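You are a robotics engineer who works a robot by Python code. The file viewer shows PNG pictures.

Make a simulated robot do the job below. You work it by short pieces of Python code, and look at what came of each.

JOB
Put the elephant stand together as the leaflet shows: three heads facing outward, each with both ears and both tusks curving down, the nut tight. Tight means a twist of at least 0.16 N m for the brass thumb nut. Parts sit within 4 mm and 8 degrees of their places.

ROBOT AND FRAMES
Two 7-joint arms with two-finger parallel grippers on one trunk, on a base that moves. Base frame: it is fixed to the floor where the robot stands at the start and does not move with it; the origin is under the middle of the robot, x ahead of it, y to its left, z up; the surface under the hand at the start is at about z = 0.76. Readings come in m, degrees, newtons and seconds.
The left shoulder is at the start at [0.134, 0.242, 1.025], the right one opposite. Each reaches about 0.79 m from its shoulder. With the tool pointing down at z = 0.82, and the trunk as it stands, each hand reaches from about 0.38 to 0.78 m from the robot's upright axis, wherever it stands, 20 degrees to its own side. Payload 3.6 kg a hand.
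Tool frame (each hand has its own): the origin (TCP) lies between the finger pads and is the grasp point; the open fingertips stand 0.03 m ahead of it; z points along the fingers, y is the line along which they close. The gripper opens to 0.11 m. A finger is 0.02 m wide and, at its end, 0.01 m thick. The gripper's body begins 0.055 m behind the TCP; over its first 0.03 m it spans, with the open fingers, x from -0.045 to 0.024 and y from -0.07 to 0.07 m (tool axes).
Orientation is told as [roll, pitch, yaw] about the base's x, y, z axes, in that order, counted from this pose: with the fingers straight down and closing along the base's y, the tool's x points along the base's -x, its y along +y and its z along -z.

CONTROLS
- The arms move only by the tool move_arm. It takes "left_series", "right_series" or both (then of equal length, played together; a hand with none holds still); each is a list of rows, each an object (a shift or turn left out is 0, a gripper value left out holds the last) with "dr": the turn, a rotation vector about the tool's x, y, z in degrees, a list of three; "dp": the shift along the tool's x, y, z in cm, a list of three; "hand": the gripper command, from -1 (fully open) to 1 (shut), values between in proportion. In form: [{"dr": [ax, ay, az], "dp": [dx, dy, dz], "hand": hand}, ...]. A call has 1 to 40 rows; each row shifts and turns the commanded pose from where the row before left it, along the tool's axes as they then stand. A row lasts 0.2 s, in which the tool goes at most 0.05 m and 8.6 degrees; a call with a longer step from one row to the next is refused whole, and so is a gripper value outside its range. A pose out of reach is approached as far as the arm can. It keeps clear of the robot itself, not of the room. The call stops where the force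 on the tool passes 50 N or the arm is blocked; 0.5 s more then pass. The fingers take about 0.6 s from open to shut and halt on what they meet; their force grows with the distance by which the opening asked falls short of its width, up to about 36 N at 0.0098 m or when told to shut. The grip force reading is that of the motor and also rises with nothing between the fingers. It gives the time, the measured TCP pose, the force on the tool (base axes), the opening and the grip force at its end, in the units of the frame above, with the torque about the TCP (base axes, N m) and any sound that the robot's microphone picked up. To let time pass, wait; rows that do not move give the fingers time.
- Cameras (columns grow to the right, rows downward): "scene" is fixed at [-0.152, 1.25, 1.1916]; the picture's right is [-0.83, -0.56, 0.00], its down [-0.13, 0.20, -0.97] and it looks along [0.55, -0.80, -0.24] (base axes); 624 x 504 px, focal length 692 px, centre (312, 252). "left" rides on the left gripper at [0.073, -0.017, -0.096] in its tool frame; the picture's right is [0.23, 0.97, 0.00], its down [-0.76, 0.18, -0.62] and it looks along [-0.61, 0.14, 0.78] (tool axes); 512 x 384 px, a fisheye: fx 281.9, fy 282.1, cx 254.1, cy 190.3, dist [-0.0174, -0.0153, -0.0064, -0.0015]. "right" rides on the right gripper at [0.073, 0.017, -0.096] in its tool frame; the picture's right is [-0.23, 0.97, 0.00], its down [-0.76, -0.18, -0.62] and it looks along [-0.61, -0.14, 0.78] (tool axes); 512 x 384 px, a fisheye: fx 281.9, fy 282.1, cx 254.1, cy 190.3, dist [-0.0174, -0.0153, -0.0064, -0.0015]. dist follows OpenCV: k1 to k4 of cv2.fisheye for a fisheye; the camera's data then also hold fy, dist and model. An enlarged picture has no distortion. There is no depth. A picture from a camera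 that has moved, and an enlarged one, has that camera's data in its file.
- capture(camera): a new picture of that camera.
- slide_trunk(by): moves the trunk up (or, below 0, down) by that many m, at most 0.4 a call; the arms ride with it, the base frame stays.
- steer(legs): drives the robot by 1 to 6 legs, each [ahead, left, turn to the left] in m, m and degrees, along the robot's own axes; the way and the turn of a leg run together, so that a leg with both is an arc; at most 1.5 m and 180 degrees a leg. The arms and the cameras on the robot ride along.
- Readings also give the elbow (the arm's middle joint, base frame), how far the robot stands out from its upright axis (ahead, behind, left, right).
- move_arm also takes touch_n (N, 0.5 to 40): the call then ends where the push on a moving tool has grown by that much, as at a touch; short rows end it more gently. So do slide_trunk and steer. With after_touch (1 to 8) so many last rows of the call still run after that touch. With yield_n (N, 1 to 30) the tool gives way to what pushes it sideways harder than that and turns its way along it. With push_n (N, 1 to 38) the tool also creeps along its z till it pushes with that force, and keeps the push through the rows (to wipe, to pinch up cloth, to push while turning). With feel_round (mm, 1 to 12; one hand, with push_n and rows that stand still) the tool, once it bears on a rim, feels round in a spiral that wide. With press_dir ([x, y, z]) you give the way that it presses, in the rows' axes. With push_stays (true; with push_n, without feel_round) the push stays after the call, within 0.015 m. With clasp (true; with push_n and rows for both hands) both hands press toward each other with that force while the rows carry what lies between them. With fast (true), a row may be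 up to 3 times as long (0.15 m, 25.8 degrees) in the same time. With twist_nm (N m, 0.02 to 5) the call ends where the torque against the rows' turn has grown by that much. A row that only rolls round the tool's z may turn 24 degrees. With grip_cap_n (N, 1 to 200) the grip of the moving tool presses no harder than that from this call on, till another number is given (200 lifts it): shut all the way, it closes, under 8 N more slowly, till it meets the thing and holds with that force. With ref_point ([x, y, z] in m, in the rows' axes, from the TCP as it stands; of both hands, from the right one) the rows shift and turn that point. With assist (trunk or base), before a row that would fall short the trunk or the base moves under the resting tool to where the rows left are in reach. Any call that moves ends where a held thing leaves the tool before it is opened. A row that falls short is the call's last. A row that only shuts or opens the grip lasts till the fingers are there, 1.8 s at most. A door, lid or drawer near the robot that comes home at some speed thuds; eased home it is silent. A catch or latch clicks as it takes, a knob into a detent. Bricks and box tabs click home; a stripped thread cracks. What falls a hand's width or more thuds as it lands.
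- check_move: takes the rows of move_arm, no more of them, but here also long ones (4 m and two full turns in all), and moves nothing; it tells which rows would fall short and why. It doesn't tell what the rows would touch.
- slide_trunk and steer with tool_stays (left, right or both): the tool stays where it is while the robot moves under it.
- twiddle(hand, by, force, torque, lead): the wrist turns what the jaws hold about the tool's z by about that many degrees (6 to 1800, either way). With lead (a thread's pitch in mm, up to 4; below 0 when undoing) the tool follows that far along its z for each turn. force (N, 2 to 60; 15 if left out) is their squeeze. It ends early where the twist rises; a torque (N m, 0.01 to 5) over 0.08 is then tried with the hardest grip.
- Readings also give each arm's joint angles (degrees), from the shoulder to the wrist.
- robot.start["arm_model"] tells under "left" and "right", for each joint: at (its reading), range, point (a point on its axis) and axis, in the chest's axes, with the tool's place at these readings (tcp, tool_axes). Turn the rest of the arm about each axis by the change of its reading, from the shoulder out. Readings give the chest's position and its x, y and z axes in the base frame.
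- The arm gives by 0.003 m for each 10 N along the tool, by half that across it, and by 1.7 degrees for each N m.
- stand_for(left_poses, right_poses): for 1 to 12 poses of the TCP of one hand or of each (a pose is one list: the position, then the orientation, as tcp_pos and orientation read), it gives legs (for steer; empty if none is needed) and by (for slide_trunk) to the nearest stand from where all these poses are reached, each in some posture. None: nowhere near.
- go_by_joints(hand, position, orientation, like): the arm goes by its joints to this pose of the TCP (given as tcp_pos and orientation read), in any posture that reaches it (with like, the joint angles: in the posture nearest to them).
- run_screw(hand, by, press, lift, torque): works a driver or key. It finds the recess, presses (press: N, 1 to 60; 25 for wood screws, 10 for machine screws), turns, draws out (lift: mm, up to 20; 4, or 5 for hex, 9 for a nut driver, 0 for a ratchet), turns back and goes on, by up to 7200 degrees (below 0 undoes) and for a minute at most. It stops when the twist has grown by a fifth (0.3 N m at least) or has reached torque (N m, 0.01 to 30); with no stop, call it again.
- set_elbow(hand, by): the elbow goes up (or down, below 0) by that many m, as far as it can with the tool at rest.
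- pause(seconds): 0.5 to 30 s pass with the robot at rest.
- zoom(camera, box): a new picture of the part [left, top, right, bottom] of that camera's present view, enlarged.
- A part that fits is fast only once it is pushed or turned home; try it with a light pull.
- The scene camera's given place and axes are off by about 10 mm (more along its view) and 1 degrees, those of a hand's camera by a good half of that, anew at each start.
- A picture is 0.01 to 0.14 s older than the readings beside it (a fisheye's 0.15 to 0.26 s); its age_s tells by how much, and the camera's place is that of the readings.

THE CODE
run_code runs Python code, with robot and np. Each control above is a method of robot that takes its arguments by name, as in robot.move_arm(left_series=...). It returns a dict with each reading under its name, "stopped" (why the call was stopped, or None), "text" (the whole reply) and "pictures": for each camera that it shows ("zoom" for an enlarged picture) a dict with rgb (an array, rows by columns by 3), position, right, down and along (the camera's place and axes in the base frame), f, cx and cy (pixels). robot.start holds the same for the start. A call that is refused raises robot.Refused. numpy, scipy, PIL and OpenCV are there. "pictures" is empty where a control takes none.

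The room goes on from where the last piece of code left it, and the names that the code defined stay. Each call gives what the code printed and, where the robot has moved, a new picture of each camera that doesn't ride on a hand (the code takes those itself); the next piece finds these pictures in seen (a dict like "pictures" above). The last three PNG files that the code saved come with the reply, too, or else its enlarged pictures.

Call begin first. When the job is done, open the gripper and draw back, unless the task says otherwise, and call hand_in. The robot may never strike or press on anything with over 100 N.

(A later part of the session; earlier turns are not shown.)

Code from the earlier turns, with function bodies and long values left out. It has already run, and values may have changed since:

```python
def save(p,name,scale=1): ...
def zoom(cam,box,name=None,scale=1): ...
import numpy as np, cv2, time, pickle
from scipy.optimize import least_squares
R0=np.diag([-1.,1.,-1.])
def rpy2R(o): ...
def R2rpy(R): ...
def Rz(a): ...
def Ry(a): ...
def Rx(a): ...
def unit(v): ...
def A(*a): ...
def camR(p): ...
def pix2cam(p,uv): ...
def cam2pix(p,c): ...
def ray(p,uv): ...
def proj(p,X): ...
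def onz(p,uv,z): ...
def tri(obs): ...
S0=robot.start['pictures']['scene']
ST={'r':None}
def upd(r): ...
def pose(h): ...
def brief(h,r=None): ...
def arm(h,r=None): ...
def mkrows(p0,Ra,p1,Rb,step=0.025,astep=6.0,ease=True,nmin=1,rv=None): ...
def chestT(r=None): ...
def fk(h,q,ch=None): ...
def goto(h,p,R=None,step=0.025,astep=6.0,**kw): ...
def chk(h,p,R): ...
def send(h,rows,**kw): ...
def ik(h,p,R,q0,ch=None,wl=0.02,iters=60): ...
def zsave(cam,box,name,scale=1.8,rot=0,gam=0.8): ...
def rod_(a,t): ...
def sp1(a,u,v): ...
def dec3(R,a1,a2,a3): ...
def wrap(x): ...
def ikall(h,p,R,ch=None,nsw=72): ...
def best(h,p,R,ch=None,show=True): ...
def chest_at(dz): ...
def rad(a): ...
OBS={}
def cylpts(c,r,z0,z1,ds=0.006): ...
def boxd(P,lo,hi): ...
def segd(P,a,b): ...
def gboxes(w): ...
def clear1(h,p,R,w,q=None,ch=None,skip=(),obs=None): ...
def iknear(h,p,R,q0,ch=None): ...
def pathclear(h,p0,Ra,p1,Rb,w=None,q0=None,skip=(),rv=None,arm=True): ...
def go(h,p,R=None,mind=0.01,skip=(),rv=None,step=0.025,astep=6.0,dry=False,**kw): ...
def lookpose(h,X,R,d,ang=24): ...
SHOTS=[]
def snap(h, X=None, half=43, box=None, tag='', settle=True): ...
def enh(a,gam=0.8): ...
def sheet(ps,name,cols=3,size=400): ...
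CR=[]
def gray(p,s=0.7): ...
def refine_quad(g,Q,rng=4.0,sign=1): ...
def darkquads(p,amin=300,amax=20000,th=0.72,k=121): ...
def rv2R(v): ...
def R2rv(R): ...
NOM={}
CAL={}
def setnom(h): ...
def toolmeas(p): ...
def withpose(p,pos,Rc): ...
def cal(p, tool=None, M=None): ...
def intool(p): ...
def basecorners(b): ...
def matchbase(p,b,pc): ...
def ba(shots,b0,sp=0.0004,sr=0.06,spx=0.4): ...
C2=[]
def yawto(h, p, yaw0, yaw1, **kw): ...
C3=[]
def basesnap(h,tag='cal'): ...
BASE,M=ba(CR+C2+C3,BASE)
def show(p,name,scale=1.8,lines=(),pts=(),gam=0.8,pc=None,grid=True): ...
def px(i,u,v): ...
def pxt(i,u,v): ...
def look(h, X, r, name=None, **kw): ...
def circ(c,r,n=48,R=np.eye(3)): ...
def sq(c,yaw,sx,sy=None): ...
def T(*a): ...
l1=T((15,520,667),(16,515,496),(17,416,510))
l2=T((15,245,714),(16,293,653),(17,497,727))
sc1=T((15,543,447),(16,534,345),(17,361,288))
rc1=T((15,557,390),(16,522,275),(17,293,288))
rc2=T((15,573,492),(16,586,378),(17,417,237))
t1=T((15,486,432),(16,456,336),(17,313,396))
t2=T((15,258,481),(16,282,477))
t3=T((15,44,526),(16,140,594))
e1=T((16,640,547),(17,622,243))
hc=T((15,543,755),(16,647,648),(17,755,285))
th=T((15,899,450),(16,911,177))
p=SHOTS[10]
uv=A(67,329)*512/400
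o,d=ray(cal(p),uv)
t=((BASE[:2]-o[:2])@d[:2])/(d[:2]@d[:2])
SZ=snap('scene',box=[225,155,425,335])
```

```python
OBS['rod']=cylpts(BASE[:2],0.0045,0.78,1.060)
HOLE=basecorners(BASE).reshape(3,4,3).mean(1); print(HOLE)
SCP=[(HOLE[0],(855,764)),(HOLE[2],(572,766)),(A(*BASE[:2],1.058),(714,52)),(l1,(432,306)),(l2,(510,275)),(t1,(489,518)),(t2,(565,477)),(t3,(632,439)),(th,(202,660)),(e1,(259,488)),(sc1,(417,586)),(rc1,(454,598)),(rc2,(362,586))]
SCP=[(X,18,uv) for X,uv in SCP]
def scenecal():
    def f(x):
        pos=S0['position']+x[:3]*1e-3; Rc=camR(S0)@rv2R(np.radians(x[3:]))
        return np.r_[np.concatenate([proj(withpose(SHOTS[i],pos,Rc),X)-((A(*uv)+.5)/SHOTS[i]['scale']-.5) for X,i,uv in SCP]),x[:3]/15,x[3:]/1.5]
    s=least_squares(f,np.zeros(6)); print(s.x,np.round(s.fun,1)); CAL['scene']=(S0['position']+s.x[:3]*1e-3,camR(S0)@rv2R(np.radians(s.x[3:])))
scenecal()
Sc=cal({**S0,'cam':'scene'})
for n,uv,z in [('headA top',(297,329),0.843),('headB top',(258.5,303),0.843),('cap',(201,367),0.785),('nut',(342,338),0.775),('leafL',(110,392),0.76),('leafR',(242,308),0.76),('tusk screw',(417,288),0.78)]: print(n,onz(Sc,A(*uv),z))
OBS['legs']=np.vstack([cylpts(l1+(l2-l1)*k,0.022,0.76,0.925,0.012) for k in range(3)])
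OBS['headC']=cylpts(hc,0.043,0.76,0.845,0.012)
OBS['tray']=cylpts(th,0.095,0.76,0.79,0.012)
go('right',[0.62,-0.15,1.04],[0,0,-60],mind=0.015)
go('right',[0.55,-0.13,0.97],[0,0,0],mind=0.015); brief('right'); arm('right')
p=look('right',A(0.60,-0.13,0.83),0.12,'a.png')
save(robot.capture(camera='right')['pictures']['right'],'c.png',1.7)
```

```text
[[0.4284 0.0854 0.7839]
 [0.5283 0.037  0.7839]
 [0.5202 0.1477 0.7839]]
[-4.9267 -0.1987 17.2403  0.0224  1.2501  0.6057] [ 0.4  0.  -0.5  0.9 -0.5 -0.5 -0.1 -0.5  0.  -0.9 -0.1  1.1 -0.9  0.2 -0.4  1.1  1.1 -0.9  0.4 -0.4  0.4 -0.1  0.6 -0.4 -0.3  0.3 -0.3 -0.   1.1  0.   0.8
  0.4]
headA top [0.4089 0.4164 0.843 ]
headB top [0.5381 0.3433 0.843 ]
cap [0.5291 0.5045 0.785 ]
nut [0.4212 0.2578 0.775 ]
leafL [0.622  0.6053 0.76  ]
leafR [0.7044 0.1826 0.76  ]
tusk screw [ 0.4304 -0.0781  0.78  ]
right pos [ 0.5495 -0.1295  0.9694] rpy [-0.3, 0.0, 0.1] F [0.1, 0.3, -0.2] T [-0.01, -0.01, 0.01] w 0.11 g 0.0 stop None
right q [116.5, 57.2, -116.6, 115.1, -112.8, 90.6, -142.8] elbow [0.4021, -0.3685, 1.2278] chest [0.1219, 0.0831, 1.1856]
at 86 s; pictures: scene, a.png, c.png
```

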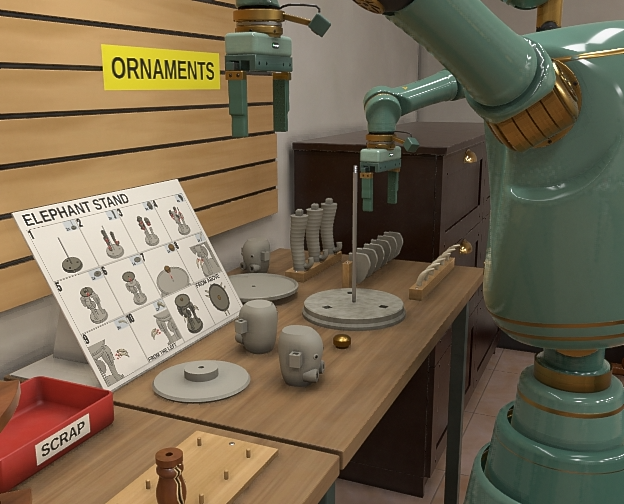

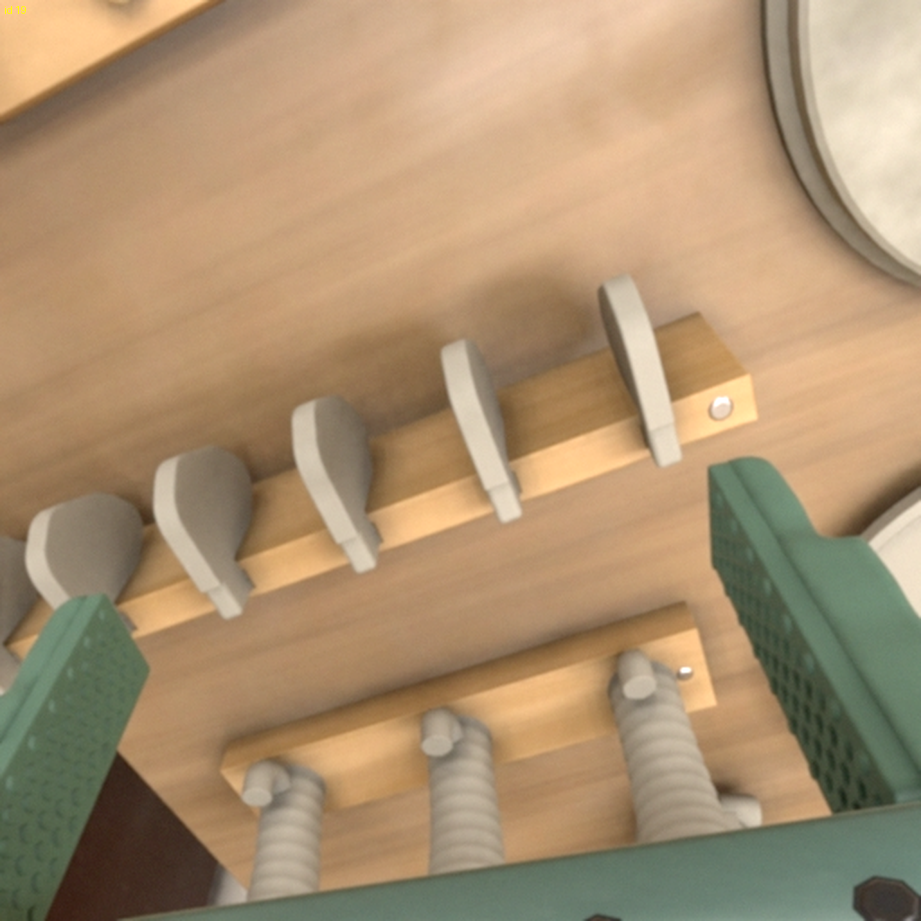

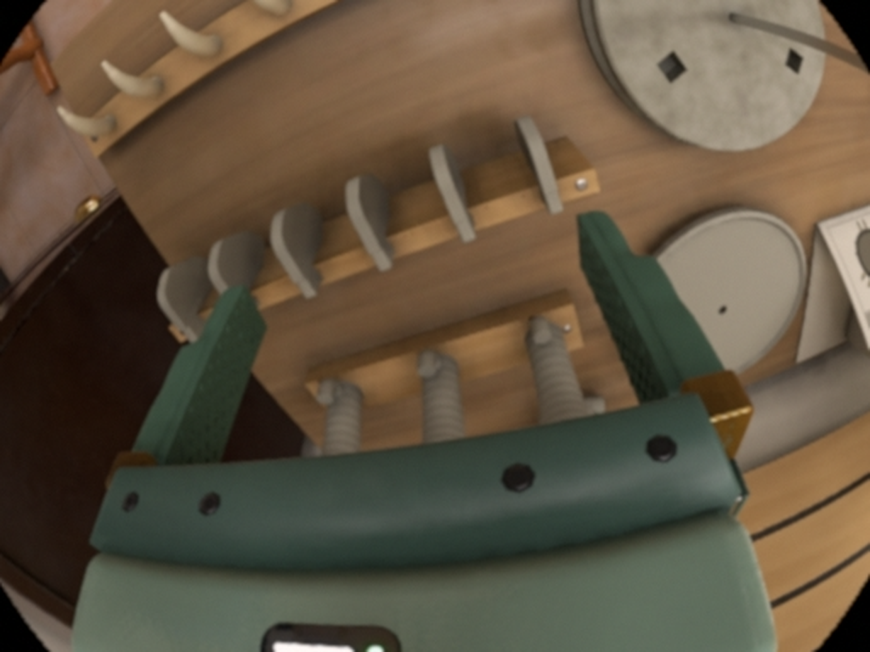

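```python
CAL['left']=None
X=A(*BASE[:3])
LP=[((0,0,0),0.45),((-20,-5,0),0.42),((-25,-10,30),0.40),((-25,10,30),0.45),((-15,-10,90),0.45),((-15,-15,135),0.46),((-15,-10,180),0.47),((-20,0,-60),0.40),((-30,0,-90),0.35)]
for o,d in LP:
    R=Rx(o[0])@Ry(o[1])@Rz(o[2])@R0; p,R=lookpose('left',X,R,d); print(o,p); best('left',p,R)
print('headA'); best('left',A(0.41,0.416,0.84),(0,0,0))
print('headB'); best('left',A(0.538,0.343,0.84),(0,0,160))
go('left',[0.43,0.35,1.05],[0,0,9],dry=True)
```

```text
(0, 0, 0) [0.3828 0.0732 1.0978]
   S+W+ [ 124    4  -91  110  -96   98 -115] m 27 el [0.38 0.36 1.32]
   S+W- [ 116    4  -85  110  144 -109  134] m 20 el [0.4  0.36 1.28]
(-20, -5, 0) [0.3703 0.1711 1.0492]
   S+W+ [ 132   33 -112  138  -93   56 -103] m 6 el [0.32 0.51 1.33]
   S+W- [ 132   33 -112  138  117  -56  107] m 6 el [0.32 0.51 1.33]
   S-W+ [ -59  145   78  138 -101   68 -105] m 2 el [0.33 0.52 1.28]
   S-W- [-59 145  78 138 116 -68 112] m 2 el [0.33 0.52 1.28]
(-25, -10, 30) [0.376  0.1458 1.036 ]
   S+W+ [ 130   29 -114  140 -107   48  -56] m 4 el [0.33 0.49 1.32]
   S+W- [ 130   29 -114  140   98  -48  149] m 4 el [0.33 0.49 1.32]
(-25, 10, 30) [0.4617 0.1642 1.107 ]
   S+W+ [ 123   29 -103  105  -70   79 -116] m 39 el [0.34 0.49 1.3 ]
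   S+W- [  93   26  -66  105  146 -112  137] m 18 el [0.37 0.48 1.17]
(-15, -10, 90) [0.4543 0.065  1.1137]
   S+W+ [ 121   11  -91  109 -103   85  -23] m 34 el [0.38 0.4  1.3 ]
   S+W- [ 101    8  -72  109  125 -113 -140] m 31 el [0.41 0.39 1.21]
(-15, -15, 135) [0.4983 0.1114 1.1261]
   S+W+ [ 131   17 -102  108  -94   73   16] m 36 el [0.35 0.43 1.34]
   S+W- [ 131   17 -102  108  127  -73 -123] m 36 el [0.35 0.43 1.34]
(-15, -10, 180) [0.5505 0.1977 1.1149]
   S+W+ [ 123   27 -101   98  -93   82   38] m 46 el [0.35 0.48 1.3 ]
   S+W- [  99   25  -70   98  128 -113  -77] m 36 el [0.38 0.48 1.19]
(-20, 0, -60) [0.4363 0.2483 1.0119]
   S+W+ [  64   37  -47  124 -141  128  141] m 20 el [0.3  0.53 1.05]
   S+W- [ 120   45 -113  124  126  -67   21] m 20 el [0.3  0.56 1.26]
   S-W+ [-55 137  61 124 -86  62 164] m 8 el [0.3  0.55 1.28]
   S-W- [-55 137  61 124 127 -62  18] m 10 el [0.3  0.55 1.28]
(-30, 0, -90) [0.4829 0.2612 0.9424]
   S+W+ [ 103   47 -110  111  -87   59  119] m 33 el [0.3  0.57 1.19]
   S+W- [ 103   47 -110  111  124  -59  -29] m 33 el [0.3  0.57 1.19]
   S-W+ [-59 142  46 111 -63  41 113] m 5 el [0.32 0.54 1.26]
   S-W- [-59 142  46 111 138 -41 -46] m 5 el [0.32 0.54 1.26]
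headA
   S+W+ [ 100   59 -123  119 -126   73 -145] m 24 el [0.24 0.6  1.17]
   S+W- [  93   61 -114  119   94  -78   76] m 25 el [0.23 0.61 1.15]
   S-W+ [ -58  137   26  119 -111   47 -131] m 8 el [0.3  0.56 1.25]
   S-W- [-58 137  26 119  94 -47  73] m 8 el [0.3  0.56 1.25]
headB
   S+W+ [  88   37 -103   91 -124   84    4] m 40 el [0.34 0.53 1.13]
   S+W- [  63   34  -66   91   98 -113 -122] m 50 el [0.3  0.51 1.03]
clear (np.float64(0.19133210422672497), 'rod', 'F-', np.float64(1.0)) True [-36. 136.  47. 124. 136. -80.  86.] every row is in reach
at 86 s; pictures: scene
```

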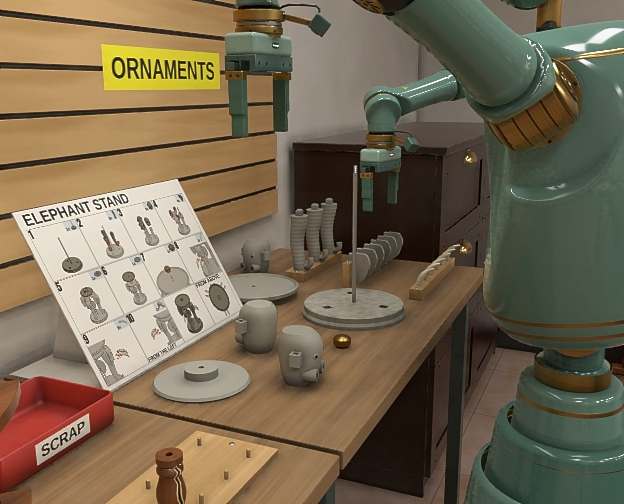

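```python
g=best('left',A(0.45,0.36,1.18),(0,0,50)); q=g['S+W+'][0]
r=upd(robot.go_by_joints(hand='left',position=[0.45,0.36,1.18],orientation=[0,0,50],like=[float(x) for x in q])); brief('left'); arm('left'); brief('right')
```

```text
S+W+ [ 133   49  -97  109 -106  124 -121] m 35 el [0.26 0.57 1.31]
   S+W- [ 144   47 -112  109  159 -113  135] m 5 el [0.24 0.56 1.34]
   S-W+ [ -47  131   83  109 -106  124 -121] m 16 el [0.26 0.57 1.31]
   S-W- [ -36  133   68  109  159 -113  135] m 5 el [0.24 0.56 1.34]
left pos [0.4493 0.3604 1.1795] rpy [-0.1, 0.3, 49.6] F [0.5, 0.1, 0.7] T [-0.02, 0.01, 0.02] w 0.1102 g 0.0 stop None
left q [-13.3, 146.4, 36.7, 109.2, -67.2, 90.0, -123.5] elbow [0.2015, 0.5009, 1.4187] chest [0.1231, 0.0836, 1.182]
right pos [ 0.5497 -0.13    0.9691] rpy [0.0, -0.2, 0.2] F [0.2, -0.4, -0.1] T [0.01, -0.01, 0.01] w 0.11 g 0.1 stop None
at 92 s; pictures: scene
```

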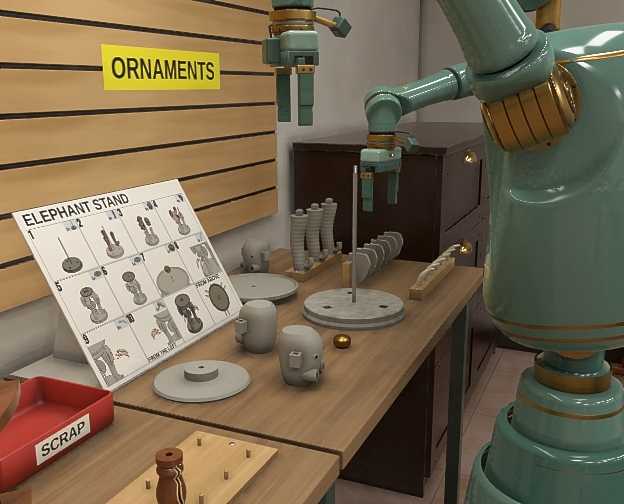

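```python
g=best('left',A(0.45,0.46,1.18),(0,0,60)); q=g['S+W+'][0]
q0=np.array(ST['r']['left_joint angles'])
for s in np.linspace(0,1,7): print(fk('left',q0+(q-q0)*s)[0])
try:
    r=upd(robot.go_by_joints(hand='left',position=[0.45,0.46,1.18],orientation=[0,0,60],like=[float(x) for x in q])); brief('left'); arm('left'); brief('right')
except robot.Refused as ex: print(ex)
```

```text
S+W+ [ 136   60 -102  104 -116  133 -133] m 31 el [0.21 0.6  1.28]
   S+W- [ 155   55 -128  104  159 -115  129] m 5 el [0.19 0.58 1.33]
   S-W+ [ -37  122   68  104 -109  126 -130] m 25 el [0.2 0.6 1.3]
   S-W- [ -25  125   52  104  159 -115  129] m 5 el [0.19 0.58 1.33]
[0.4485 0.3591 1.1802]
[0.4007 0.5004 1.2275]
[0.3489 0.5759 1.2041]
[0.3488 0.5822 1.1524]
[0.3887 0.5406 1.1254]
[0.4295 0.4878 1.1373]
[0.4499 0.4599 1.18  ]
left pos [0.4509 0.4595 1.1792] rpy [0.1, 0.2, 59.8] F [0.4, 0.8, 0.1] T [0.02, 0.02, 0.02] w 0.1102 g 0.1 stop None
left q [135.9, 59.7, -102.2, 103.9, -115.7, 132.9, -132.8] elbow [0.2138, 0.6008, 1.2837] chest [0.1242, 0.0841, 1.1827]
right pos [ 0.5499 -0.13    0.9691] rpy [0.0, -0.2, 0.2] F [0.0, 0.3, -0.8] T [0.02, 0.0, -0.02] w 0.11 g 0.1 stop None
at 97 s; pictures: scene
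```

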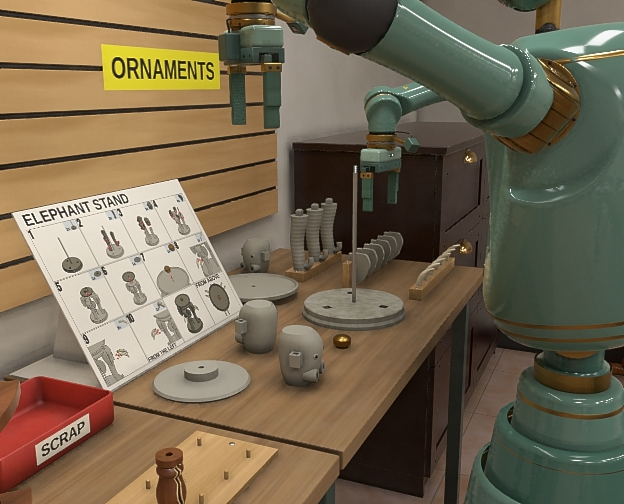

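```python
OBS['headA']=cylpts((0.409,0.416),0.045,0.76,0.845,0.012); OBS['headB']=cylpts((0.538,0.343),0.045,0.76,0.845,0.012)
OBS['cap']=cylpts((0.529,0.505),0.07,0.76,0.79,0.012)
a=A(0.622,0.605,0.76); b=A(0.704,0.183,0.76); nrm=unit(A(0.422,0.082,0))
# top corners of the leaflet from the scene picture
tops=[]
for uv,base in [((12,211),a),((177,178),b)]:
    o,d=ray(Sc,A(*uv)); e=unit(b-a); t=((base-o)@e)/(d@e); tops.append(o+t*d)
print(tops)
OBS['leaflet']=np.array([(a+(b-a)*s)*(1-t)+(tops[0]+(tops[1]-tops[0])*s)*t for s in np.linspace(0,1,30) for t in np.linspace(0,1,22)])
def row3(a,b,r,z1,n=8): return np.vstack([cylpts(np.array(a)+(np.array(b)-np.array(a))*s,r,0.76,z1,0.012) for s in np.linspace(0,1,n)])
es=T((15,584,75),(19,721,407)); 
OBS['tusks']=row3((0.422,-0.10),(0.466,-0.36),0.03,0.83)
OBS['ears']=row3((es[0]-0.015,es[1]-0.02),(es[0]+0.03,es[1]-0.30),0.033,0.85)
go('right',[0.56,-0.23,1.0],[0,0,0],mind=0.015)
NOM['left']=(A(0.0728,-0.0167,-0.0962),np.diag([1,-1,1.])@NOM['right'][1]@np.diag([-1,1,1.])); CAL['left']=NOM['left']
CL=[]
for o,d in [((-15,-10,90),0.46),((-15,-15,135),0.47),((-15,-10,180),0.48),((-5,-20,215),0.48),((-15,-10,100),0.48),((-25,10,30),0.46),((0,0,0),0.47),((-10,-5,-20),0.42)]:
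    R=Rx(o[0])@Ry(o[1])@Rz(o[2])@R0; p,R=lookpose('left',X,R,d)
    try: go('left',p,R,mind=0.02)
    except RuntimeError as ex: print(o,ex); continue
    CL.append(basesnap('left')); brief('left'); arm('left')
sheet(CL,'a.png')
```

```text
[array([0.7736, 0.6345, 1.0268]), array([0.8423, 0.2099, 1.0233])]
    [ 0.5839 -0.0436  0.8241] err mm [0.5 0.5]
corners 8 max err px 16.8794324599599
left pos [0.4539 0.0633 1.1239] rpy [-10.3, 14.9, 90.4] F [0.1, 0.2, -0.2] T [-0.02, 0.03, 0.0] w 0.1102 g 0.0 stop None
left q [110.9, 9.4, -78.1, 108.0, -116.9, 102.3, -28.5] elbow [0.4001, 0.3963, 1.2534] chest [0.124, 0.0839, 1.1827]
corners 8 max err px 19.173620059907705
left pos [0.5015 0.113  1.1363] rpy [0.5, 20.9, 136.9] F [0.0, 0.7, -0.1] T [0.01, -0.03, -0.02] w 0.1102 g 0.1 stop None
left q [107.7, 16.4, -74.2, 106.5, -123.6, 107.2, 5.2] elbow [0.3929, 0.4312, 1.2339] chest [0.1236, 0.0835, 1.1799]
corners 12 max err px 15.616706372760987
left pos [0.55   0.2008 1.1237] rpy [15.3, 9.7, -177.6] F [0.3, -0.5, 0.1] T [0.0, -0.01, 0.04] w 0.1102 g 0.1 stop None
left q [102.2, 25.9, -71.1, 98.1, -123.3, 112.2, 28.7] elbow [0.3769, 0.4801, 1.2028] chest [0.1236, 0.0836, 1.1799]
corners 12 max err px 14.447044147835982
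left pos [0.461  0.2043 1.1264] rpy [16.0, 13.1, -142.3] F [-0.7, -0.2, -0.5] T [-0.01, 0.02, -0.02] w 0.1102 g 0.0 stop None
left q [102.6, 28.6, -68.2, 124.3, -138.4, 126.4, 76.0] elbow [0.3671, 0.492, 1.2125] chest [0.1244, 0.0829, 1.1833]
corners 12 max err px 18.68873646366731
left pos [0.4731 0.0671 1.1456] rpy [-7.2, 16.4, 100.4] F [0.9, -0.4, -0.3] T [0.0, 0.0, -0.02] w 0.1102 g 0.0 stop None
left q [112.8, 9.4, -77.2, 102.8, -114.7, 103.8, -23.9] elbow [0.396, 0.3951, 1.2616] chest [0.1245, 0.0828, 1.1831]
corners 12 max err px 33.58857893051814
left pos [0.4587 0.1672 1.1159] rpy [-17.9, 20.4, 24.7] F [-0.4, -0.1, 0.3] T [-0.02, -0.01, -0.03] w 0.1102 g 0.1 stop None
left q [104.3, 29.4, -77.2, 106.0, -93.7, 100.6, -112.8] elbow [0.3648, 0.4957, 1.2147] chest [0.1245, 0.0829, 1.1831]
corners 12 max err px 19.313663168427183
left pos [0.3736 0.0696 1.1152] rpy [0.3, 0.0, 0.0] F [-0.2, 0.1, -0.5] T [-0.02, -0.02, -0.05] w 0.1102 g 0.1 stop None
left q [120.2, 2.9, -83.7, 109.9, -102.3, 108.9, -115.8] elbow [0.3939, 0.3571, 1.2986] chest [0.1243, 0.0827, 1.1836]
corners 12 max err px 19.846281438358034
left pos [0.3716 0.1576 1.0551] rpy [-8.0, -8.2, -18.6] F [0.0, 0.1, -0.5] T [0.0, 0.0, 0.03] w 0.1102 g 0.0 stop None
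left q [111.2, 26.2, -87.8, 133.6, -111.4, 94.0, -128.2] elbow [0.3684, 0.4807, 1.2446] chest [0.1243, 0.0829, 1.1836]
at 126 s; pictures: scene, a.png
```

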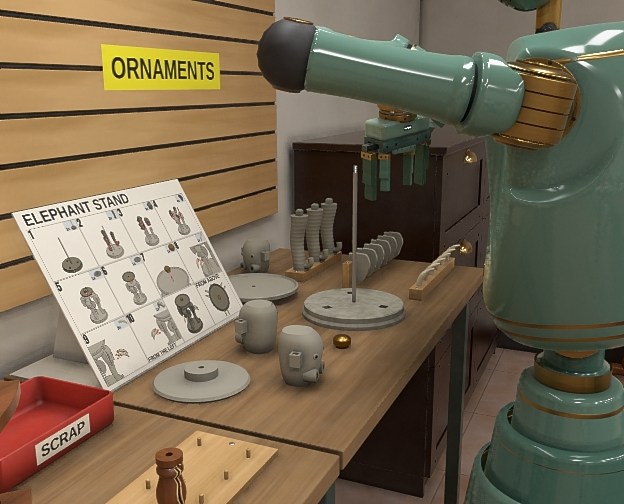

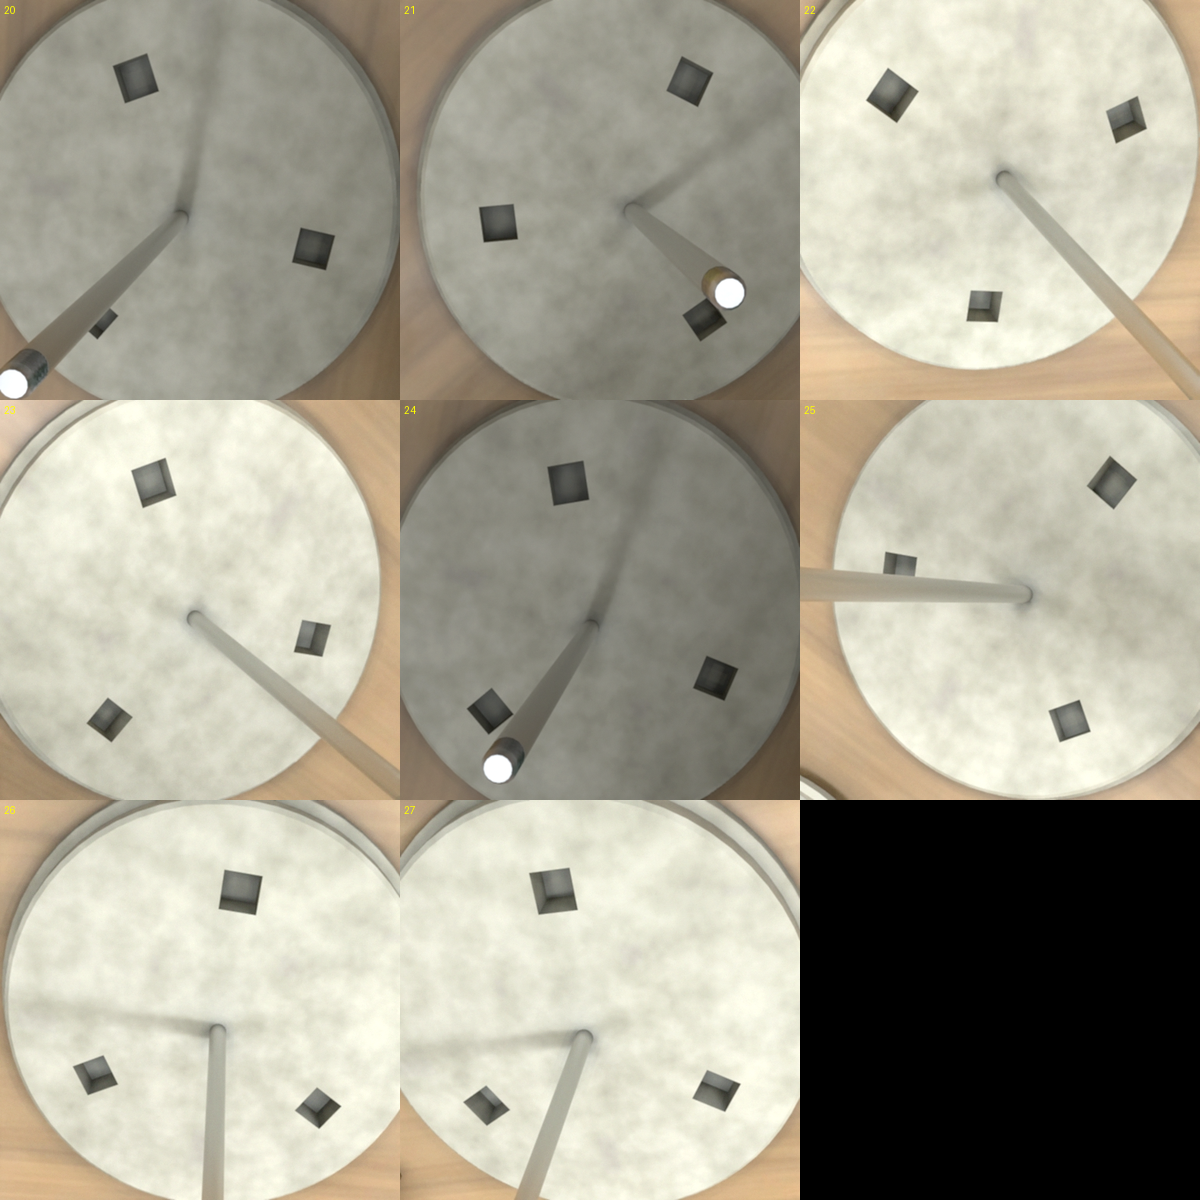

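```python
for p,o in [((0.395,0.12,1.0),(0,-3,0)),((0.398,0.11,0.92),(0,-3,0)),((0.405,0.11,0.875),(0,-14,0)),((0.42,0.15,0.89),(-20,-8,-25))]:
    try: go('left',p,o,mind=0.008)
    except RuntimeError as ex: print(o,ex); continue
    CL.append(basesnap('left')); brief('left'); arm('left')
p=SHOTS[25]; keep=np.linalg.norm(p['buv']-A(128,212),axis=1)>60; p['bi']=p['bi'][keep]; p['buv']=p['buv'][keep]; print(keep.sum())
setnom('left'); print(NOM['left'])
BASE,M=ba(CR+C2+C3+CL,BASE); CAL.update(M); print(CAL)
sheet(CL[8:],'a.png')
```

```text
corners 12 max err px 18.933035211132704
left pos [0.3975 0.1186 0.9987] rpy [0.0, -3.1, -0.3] F [-0.7, 0.2, -0.1] T [-0.01, 0.01, -0.03] w 0.1102 g 0.1 stop None
left q [108.1, 11.3, -96.3, 120.6, -117.5, 98.6, -110.6] elbow [0.4058, 0.4067, 1.2272] chest [0.1243, 0.0829, 1.1836]
corners 12 max err px 18.263984802450366
left pos [0.397  0.1109 0.9197] rpy [0.0, -3.1, -0.3] F [-0.2, 0.6, 0.3] T [0.01, 0.0, 0.03] w 0.1102 g 0.0 stop None
left q [100.2, 8.3, -104.1, 118.3, -126.3, 93.0, -106.0] elbow [0.4137, 0.3877, 1.1772] chest [0.1242, 0.0834, 1.179]
corners 12 max err px 19.030346098891528
left pos [0.4038 0.1104 0.8767] rpy [-0.1, -13.6, 0.3] F [0.2, -0.9, 0.2] T [0.02, 0.03, 0.0] w 0.1102 g 0.1 stop None
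left q [97.0, 5.5, -111.8, 119.7, -143.4, 91.4, -95.7] elbow [0.4142, 0.3753, 1.1568] chest [0.124, 0.0834, 1.1795]
corners 12 max err px 20.39096778956535
left pos [0.4205 0.1519 0.8889] rpy [-19.8, -8.1, -24.7] F [0.7, 0.4, -0.4] T [-0.02, -0.03, -0.06] w 0.1102 g 0.2 stop None
left q [94.4, 28.3, -107.4, 119.3, -116.5, 63.3, -140.6] elbow [0.3704, 0.4927, 1.1486] chest [0.124, 0.0834, 1.1795]
8
(array([ 0.0728, -0.0176, -0.0964]), array([[ 0.2267, -0.7622, -0.6063],
       [ 0.974 ,  0.177 ,  0.1416],
       [-0.0006, -0.6226,  0.7825]]))
base [  0.4922   0.0898   0.7842 184.2      0.064    0.0164] sd [0.1572 0.1338 0.4418 0.1    0.0794 0.0236]
px rms 0.10346216646158762 pose rms [0.7157 0.8012 0.6569 0.5502 0.5612 0.524 ]
left [-5.1663  0.9043  2.8809 -0.1812  0.0187 -0.368 ] sd [0.3548 0.4281 0.6385 0.0457 0.072  0.0828]
right [ 7.4419  9.1968 -3.627  -0.4697  0.1407  0.1684] sd [0.3505 0.4578 0.66   0.041  0.0742 0.0789]
{'right': (array([ 0.0801,  0.0259, -0.0998]), array([[-0.2273, -0.7559, -0.614 ],
       [ 0.9738, -0.1788, -0.1404],
       [-0.0037, -0.6298,  0.7767]])), 'scene': (array([-0.1569,  1.2498,  1.2088]), array([[-0.841 , -0.1233,  0.5268],
       [-0.541 ,  0.2008, -0.8167],
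       [-0.0051, -0.9718, -0.2356]])), 'left': (array([ 0.0676, -0.0167, -0.0935]), array([[ 0.2318, -0.7588, -0.6087],
       [ 0.9728,  0.1828,  0.1425],
       [ 0.0032, -0.6251,  0.7805]]))}
at 134 s; pictures: scene, a.png
```

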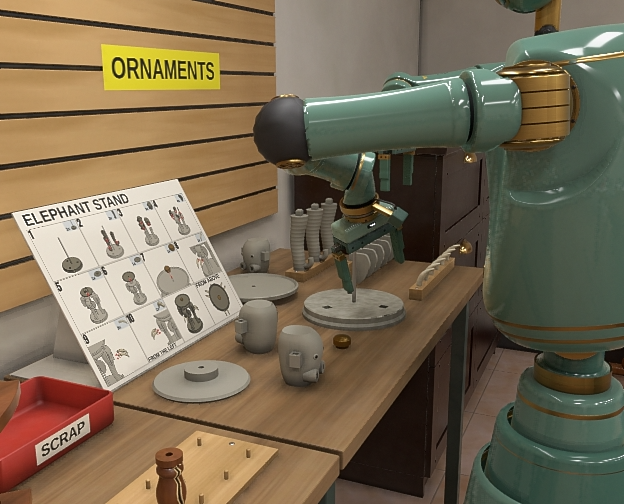

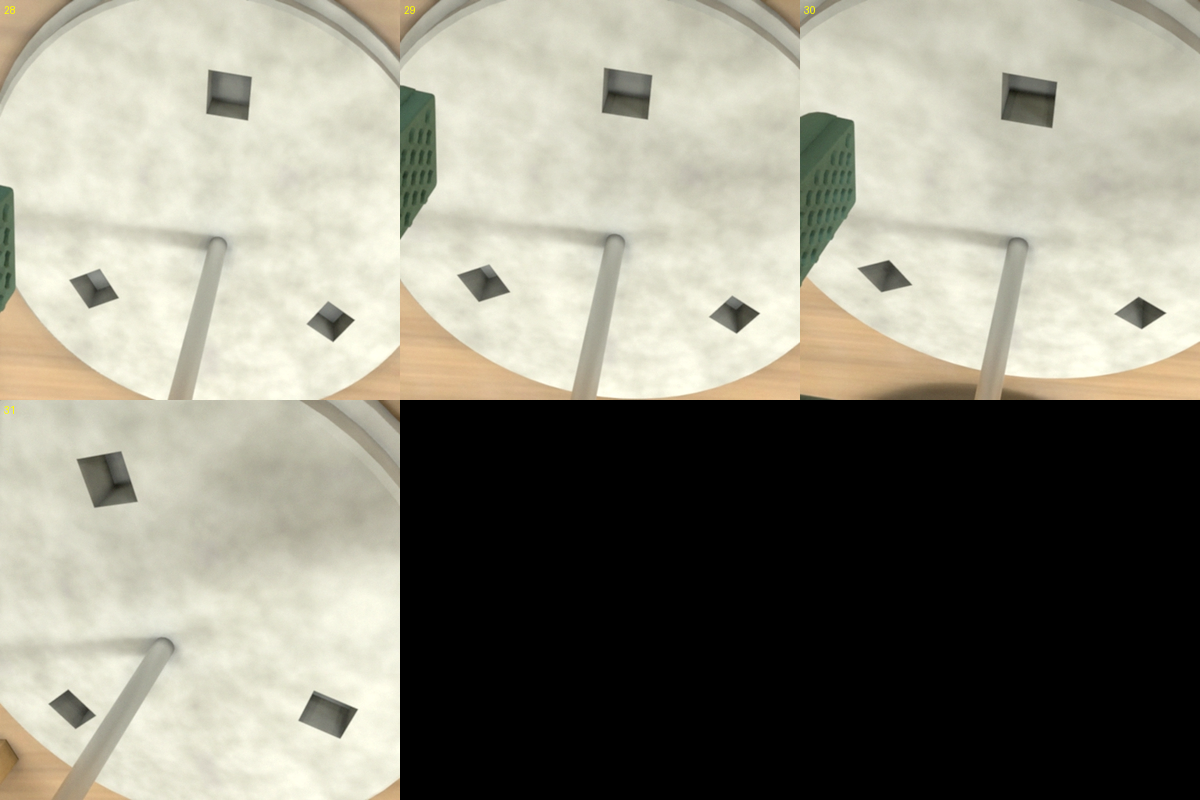

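```python
def vispose(p,sp=0.0005,sr=0.06,spx=0.15):
    tp,tR=toolmeas(p); W=basecorners(BASE)
    def f(d): return np.r_[d,((proj(cal(p,(tp+d[:3]*sp,tR@rv2R(np.radians(d[3:]*sr)))),W[p['bi']])-p['buv'])/spx).ravel()]
    d=least_squares(f,np.zeros(6),loss='soft_l1',f_scale=2).x
    p['tool']=(tp+d[:3]*sp,tR@rv2R(np.radians(d[3:]*sr))); return p['tool']
def qsnap(h):
    import io,contextlib
    with contextlib.redirect_stdout(io.StringIO()): p=basesnap(h,'t')
    return p,vispose(p)
p,(pa,Ra)=qsnap('left')
def rep(tag):
    p,(pb,Rb)=qsnap('left'); print(tag,'vis',np.round(Ra.T@(pb-pa)*1000,2),np.round(np.degrees(R2rv(Ra.T@Rb)),2),'| read',np.round(Ra.T@(p['tp']-pa)*1000,2))
rep('same')
for i in range(3): send('left',[{'dp':[0,0,0]}]); rep('zero')
for i in range(3): send('left',[{'dp':[0.05,0,0]}]); rep('x+0.5')
for i in range(3): send('left',[{'dp':[-0.05,0,0]}]); rep('x-0.5')
for i in range(2):
    send('left',[{'dp':[0,0,-1]}]*3); rep('up30'); send('left',[{'dp':[0,0,1]}]*3); rep('back')
for i in range(2):
    send('left',[{'dp':[0,0.5,0]}]*3); rep('y15'); send('left',[{'dp':[0,-0.5,0]}]*3); rep('back')
```

```text
same vis [ 0.01 -0.    0.01] [ 0. -0.  0.] | read [ 1.04  0.8  -0.37]
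zero vis [ 0.    0.05 -0.02] [ 0.01  0.   -0.  ] | read [ 1.08  0.88 -0.41]
zero vis [-0.03  0.02  0.07] [0.01 0.   0.  ] | read [ 1.08  0.88 -0.41]
zero vis [-0.03  0.03  0.06] [0.01 0.01 0.  ] | read [ 1.08  0.88 -0.41]
x+0.5 vis [-0.04  0.02  0.06] [0. 0. 0.] | read [ 1.08  0.88 -0.41]
x+0.5 vis [ 0.3  -0.11 -0.11] [0.07 0.19 0.45] | read [ 0.23 -0.61  0.15]
x+0.5 vis [ 1.25 -0.19  0.26] [0.09 0.2  0.47] | read [ 2.02 -0.58  0.62]
x-0.5 vis [ 0.76 -0.23 -0.28] [0.06 0.18 0.45] | read [ 1.48 -0.56  0.05]
x-0.5 vis [0.42 0.06 0.05] [0.07 0.19 0.46] | read [ 1.11  0.49 -0.17]
x-0.5 vis [0.32 0.08 0.22] [0.07 0.21 0.46] | read [ 1.1   0.46 -0.26]
up30 vis [  0.54  -0.76 -30.66] [0.07 0.22 0.43] | read [  0.06  -3.05 -30.63]
back vis [ 0.36 -0.39  0.64] [0.09 0.2  0.48] | read [0.63 0.43 0.25]
up30 vis [  1.06  -0.6  -28.98] [0.07 0.21 0.46] | read [  1.73  -0.47 -29.13]
back vis [0.15 0.54 0.91] [0.09 0.21 0.46] | read [ 1.33 -0.13  1.42]
y15 vis [ 0.01 15.11 -0.56] [0.01 0.2  0.43] | read [-0.   14.71  0.68]
back vis [0.81 0.76 0.09] [0.08 0.21 0.46] | read [0.25 0.35 0.45]
y15 vis [ 0.17 15.56 -0.86] [0.03 0.27 0.45] | read [ 1.07 14.78 -0.69]
back vis [-0.45 -0.17 -0.43] [0.07 0.19 0.46] | read [-0.42  0.13  0.84]
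at 155 s; pictures: scene, 313_zoom.png, 317_zoom.png, 321_zoom.png
```

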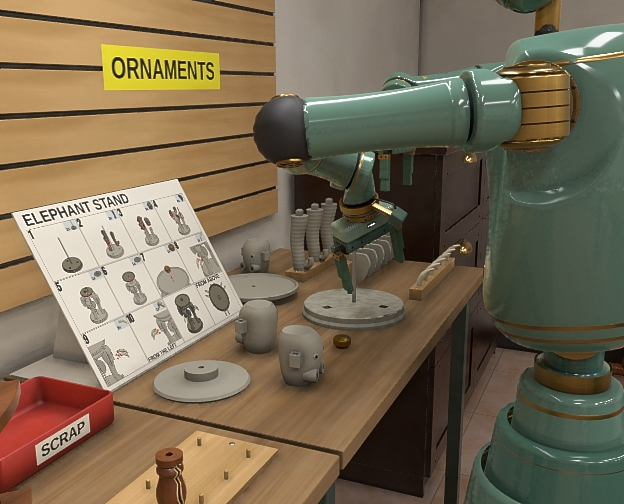

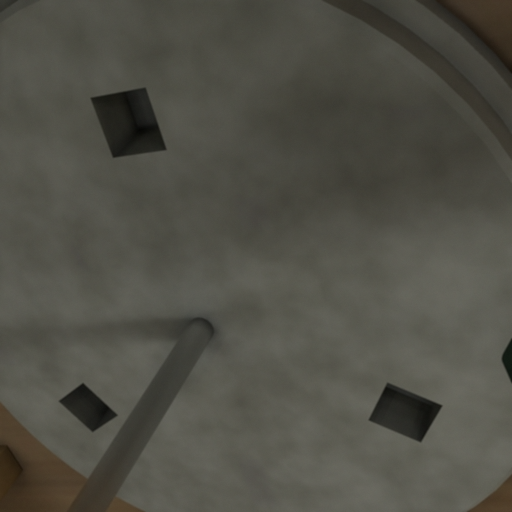

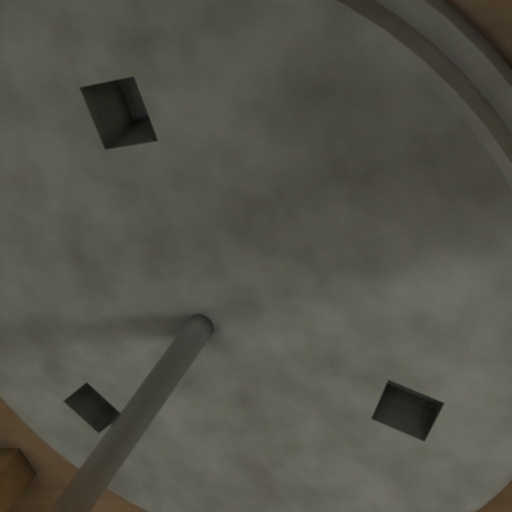

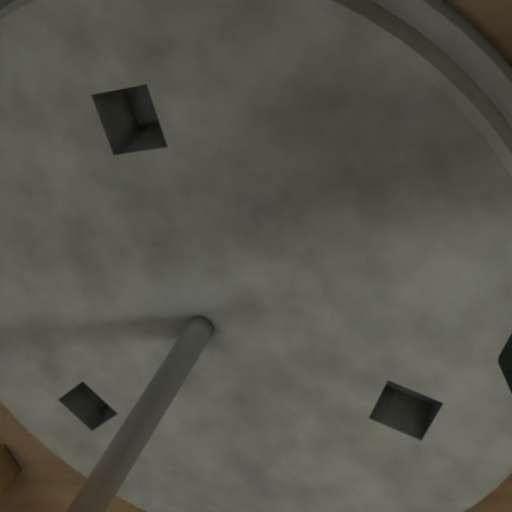

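```python
lib=r'''
CMD={}
def cmd(h):
    p,R=pose(h)
    if h in CMD and np.linalg.norm(CMD[h][0]-p)<0.004 and np.degrees(np.linalg.norm(R2rv(CMD[h][1].T@R)))<1.2: return CMD[h]
    CMD[h]=(p,R); return CMD[h]
def blend(h,p,R,a=0.35,b=0.3):
    c,Rc=cmd(h); CMD[h]=(c+a*(p-c),Rc@rv2R(b*R2rv(Rc.T@R)))
def send(h,rows,filt=True,**kw):
    r=None
    for i in range(0,len(rows),40):
        c,Rc=cmd(h)
        r=upd(robot.move_arm(**{h+'_series':rows[i:i+40]},**kw))
        short=[l for l in r['text'].split('\n') if any(k in l for k in ('reach','short','sound','heard','click','thud','sank','felt'))]
        if short: print('!!',short)
        for w in rows[i:i+40]:
            c=c+Rc@np.array(w.get('dp',[0,0,0]))/100; Rc=Rc@rv2R(np.radians(w.get('dr',[0,0,0])))
        CMD[h]=(c,Rc)
        if r['stopped'] or 'push_n' in kw or 'yield_n' in kw: CMD.pop(h)
        elif filt: blend(h,*pose(h))
        if r['stopped']: print('STOPPED',r['stopped']); break
        if any('out of reach' in l for l in short): CMD.pop(h,None); break
    return r
def go(h,p,R=None,mind=0.01,skip=(),rv=None,step=0.025,astep=6.0,dry=False,w=None,**kw):
    p0,Ra=cmd(h); p=np.asarray(p,float)
    if R is None: R=Ra
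    elif np.shape(R)==(3,): R=rpy2R(R)
    if rv is not None:
        r2=R2rv(Ra.T@R); n=np.linalg.norm(r2); c=[r2,r2-2*np.pi*r2/max(n,1e-9)]; rv=min(c,key=lambda v:np.linalg.norm(v-rv))
    res,ok,q=pathclear(h,p0,Ra,p,R,skip=skip,rv=rv,w=w)
    rows=mkrows(p0,Ra,p,R,step,astep,rv=rv)
    t=robot.check_move(**{h+'_series':rows if len(rows)<=40 else mkrows(p0,Ra,p,R,0.1,20,ease=False,rv=rv)})['text']
    if dry: print('clear',res,ok,np.round(q),t); return
    if 'short' in t: raise RuntimeError('reach: '+t)
    if res[0]<mind: raise RuntimeError('clearance '+str(res))
    r=send(h,rows,**kw)
    if r['stopped'] and 'touch_n' not in kw: raise RuntimeError('stopped '+str(r['stopped']))
    return r
def turn(d): return A(0,0,-np.radians(d))
def gcmd(w): return float(np.clip(1-2*w/0.11,-1,1))
def grip(h,w,**kw):
    return send(h,[{'hand':gcmd(w)}],filt=False,**kw)
def rel(h,d,step=0.01,**kw):
    # straight shift by d (base axes) from the commanded pose, no checks
    p0,Ra=cmd(h); return send(h,mkrows(p0,Ra,p0+np.asarray(d,float),Ra,step),**kw)
'''
open('lib11.py','w').write(lib); exec(lib)
go('left',[0.40,0.22,0.95],[0,0,10],mind=0.008)
go('left',[0.40,0.36,0.96],[0,0,20],mind=0.02); brief('left'); arm('left')
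p=look('left',A(0.47,0.38,0.81),0.12,'a.png')
go('left',[0.47,0.38,0.96],[0,0,110],mind=0.02); brief('left'); arm('left')
p=look('left',A(0.47,0.40,0.81),0.13,'b.png')
save(robot.capture(camera='left')['pictures']['left'],'c.png',1.7)
```

```text
left pos [0.3979 0.3608 0.9608] rpy [-0.3, -0.3, 20.0] F [0.0, -0.2, -0.2] T [-0.04, 0.0, -0.01] w 0.1102 g 0.1 stop None
left q [115.2, 57.5, -114.6, 132.7, -117.8, 90.8, -122.3] elbow [0.2518, 0.6027, 1.2197] chest [0.1239, 0.0835, 1.1795]
left pos [0.4699 0.3788 0.9597] rpy [-0.1, -0.2, 110.4] F [-0.2, -1.2, 0.7] T [0.0, -0.04, 0.03] w 0.1102 g 0.1 stop None
left q [105.1, 53.6, -102.9, 116.0, -120.2, 97.8, -46.4] elbow [0.2736, 0.5904, 1.1972] chest [0.124, 0.0835, 1.1795]
at 164 s; pictures: scene, a.png, b.png, c.png
```

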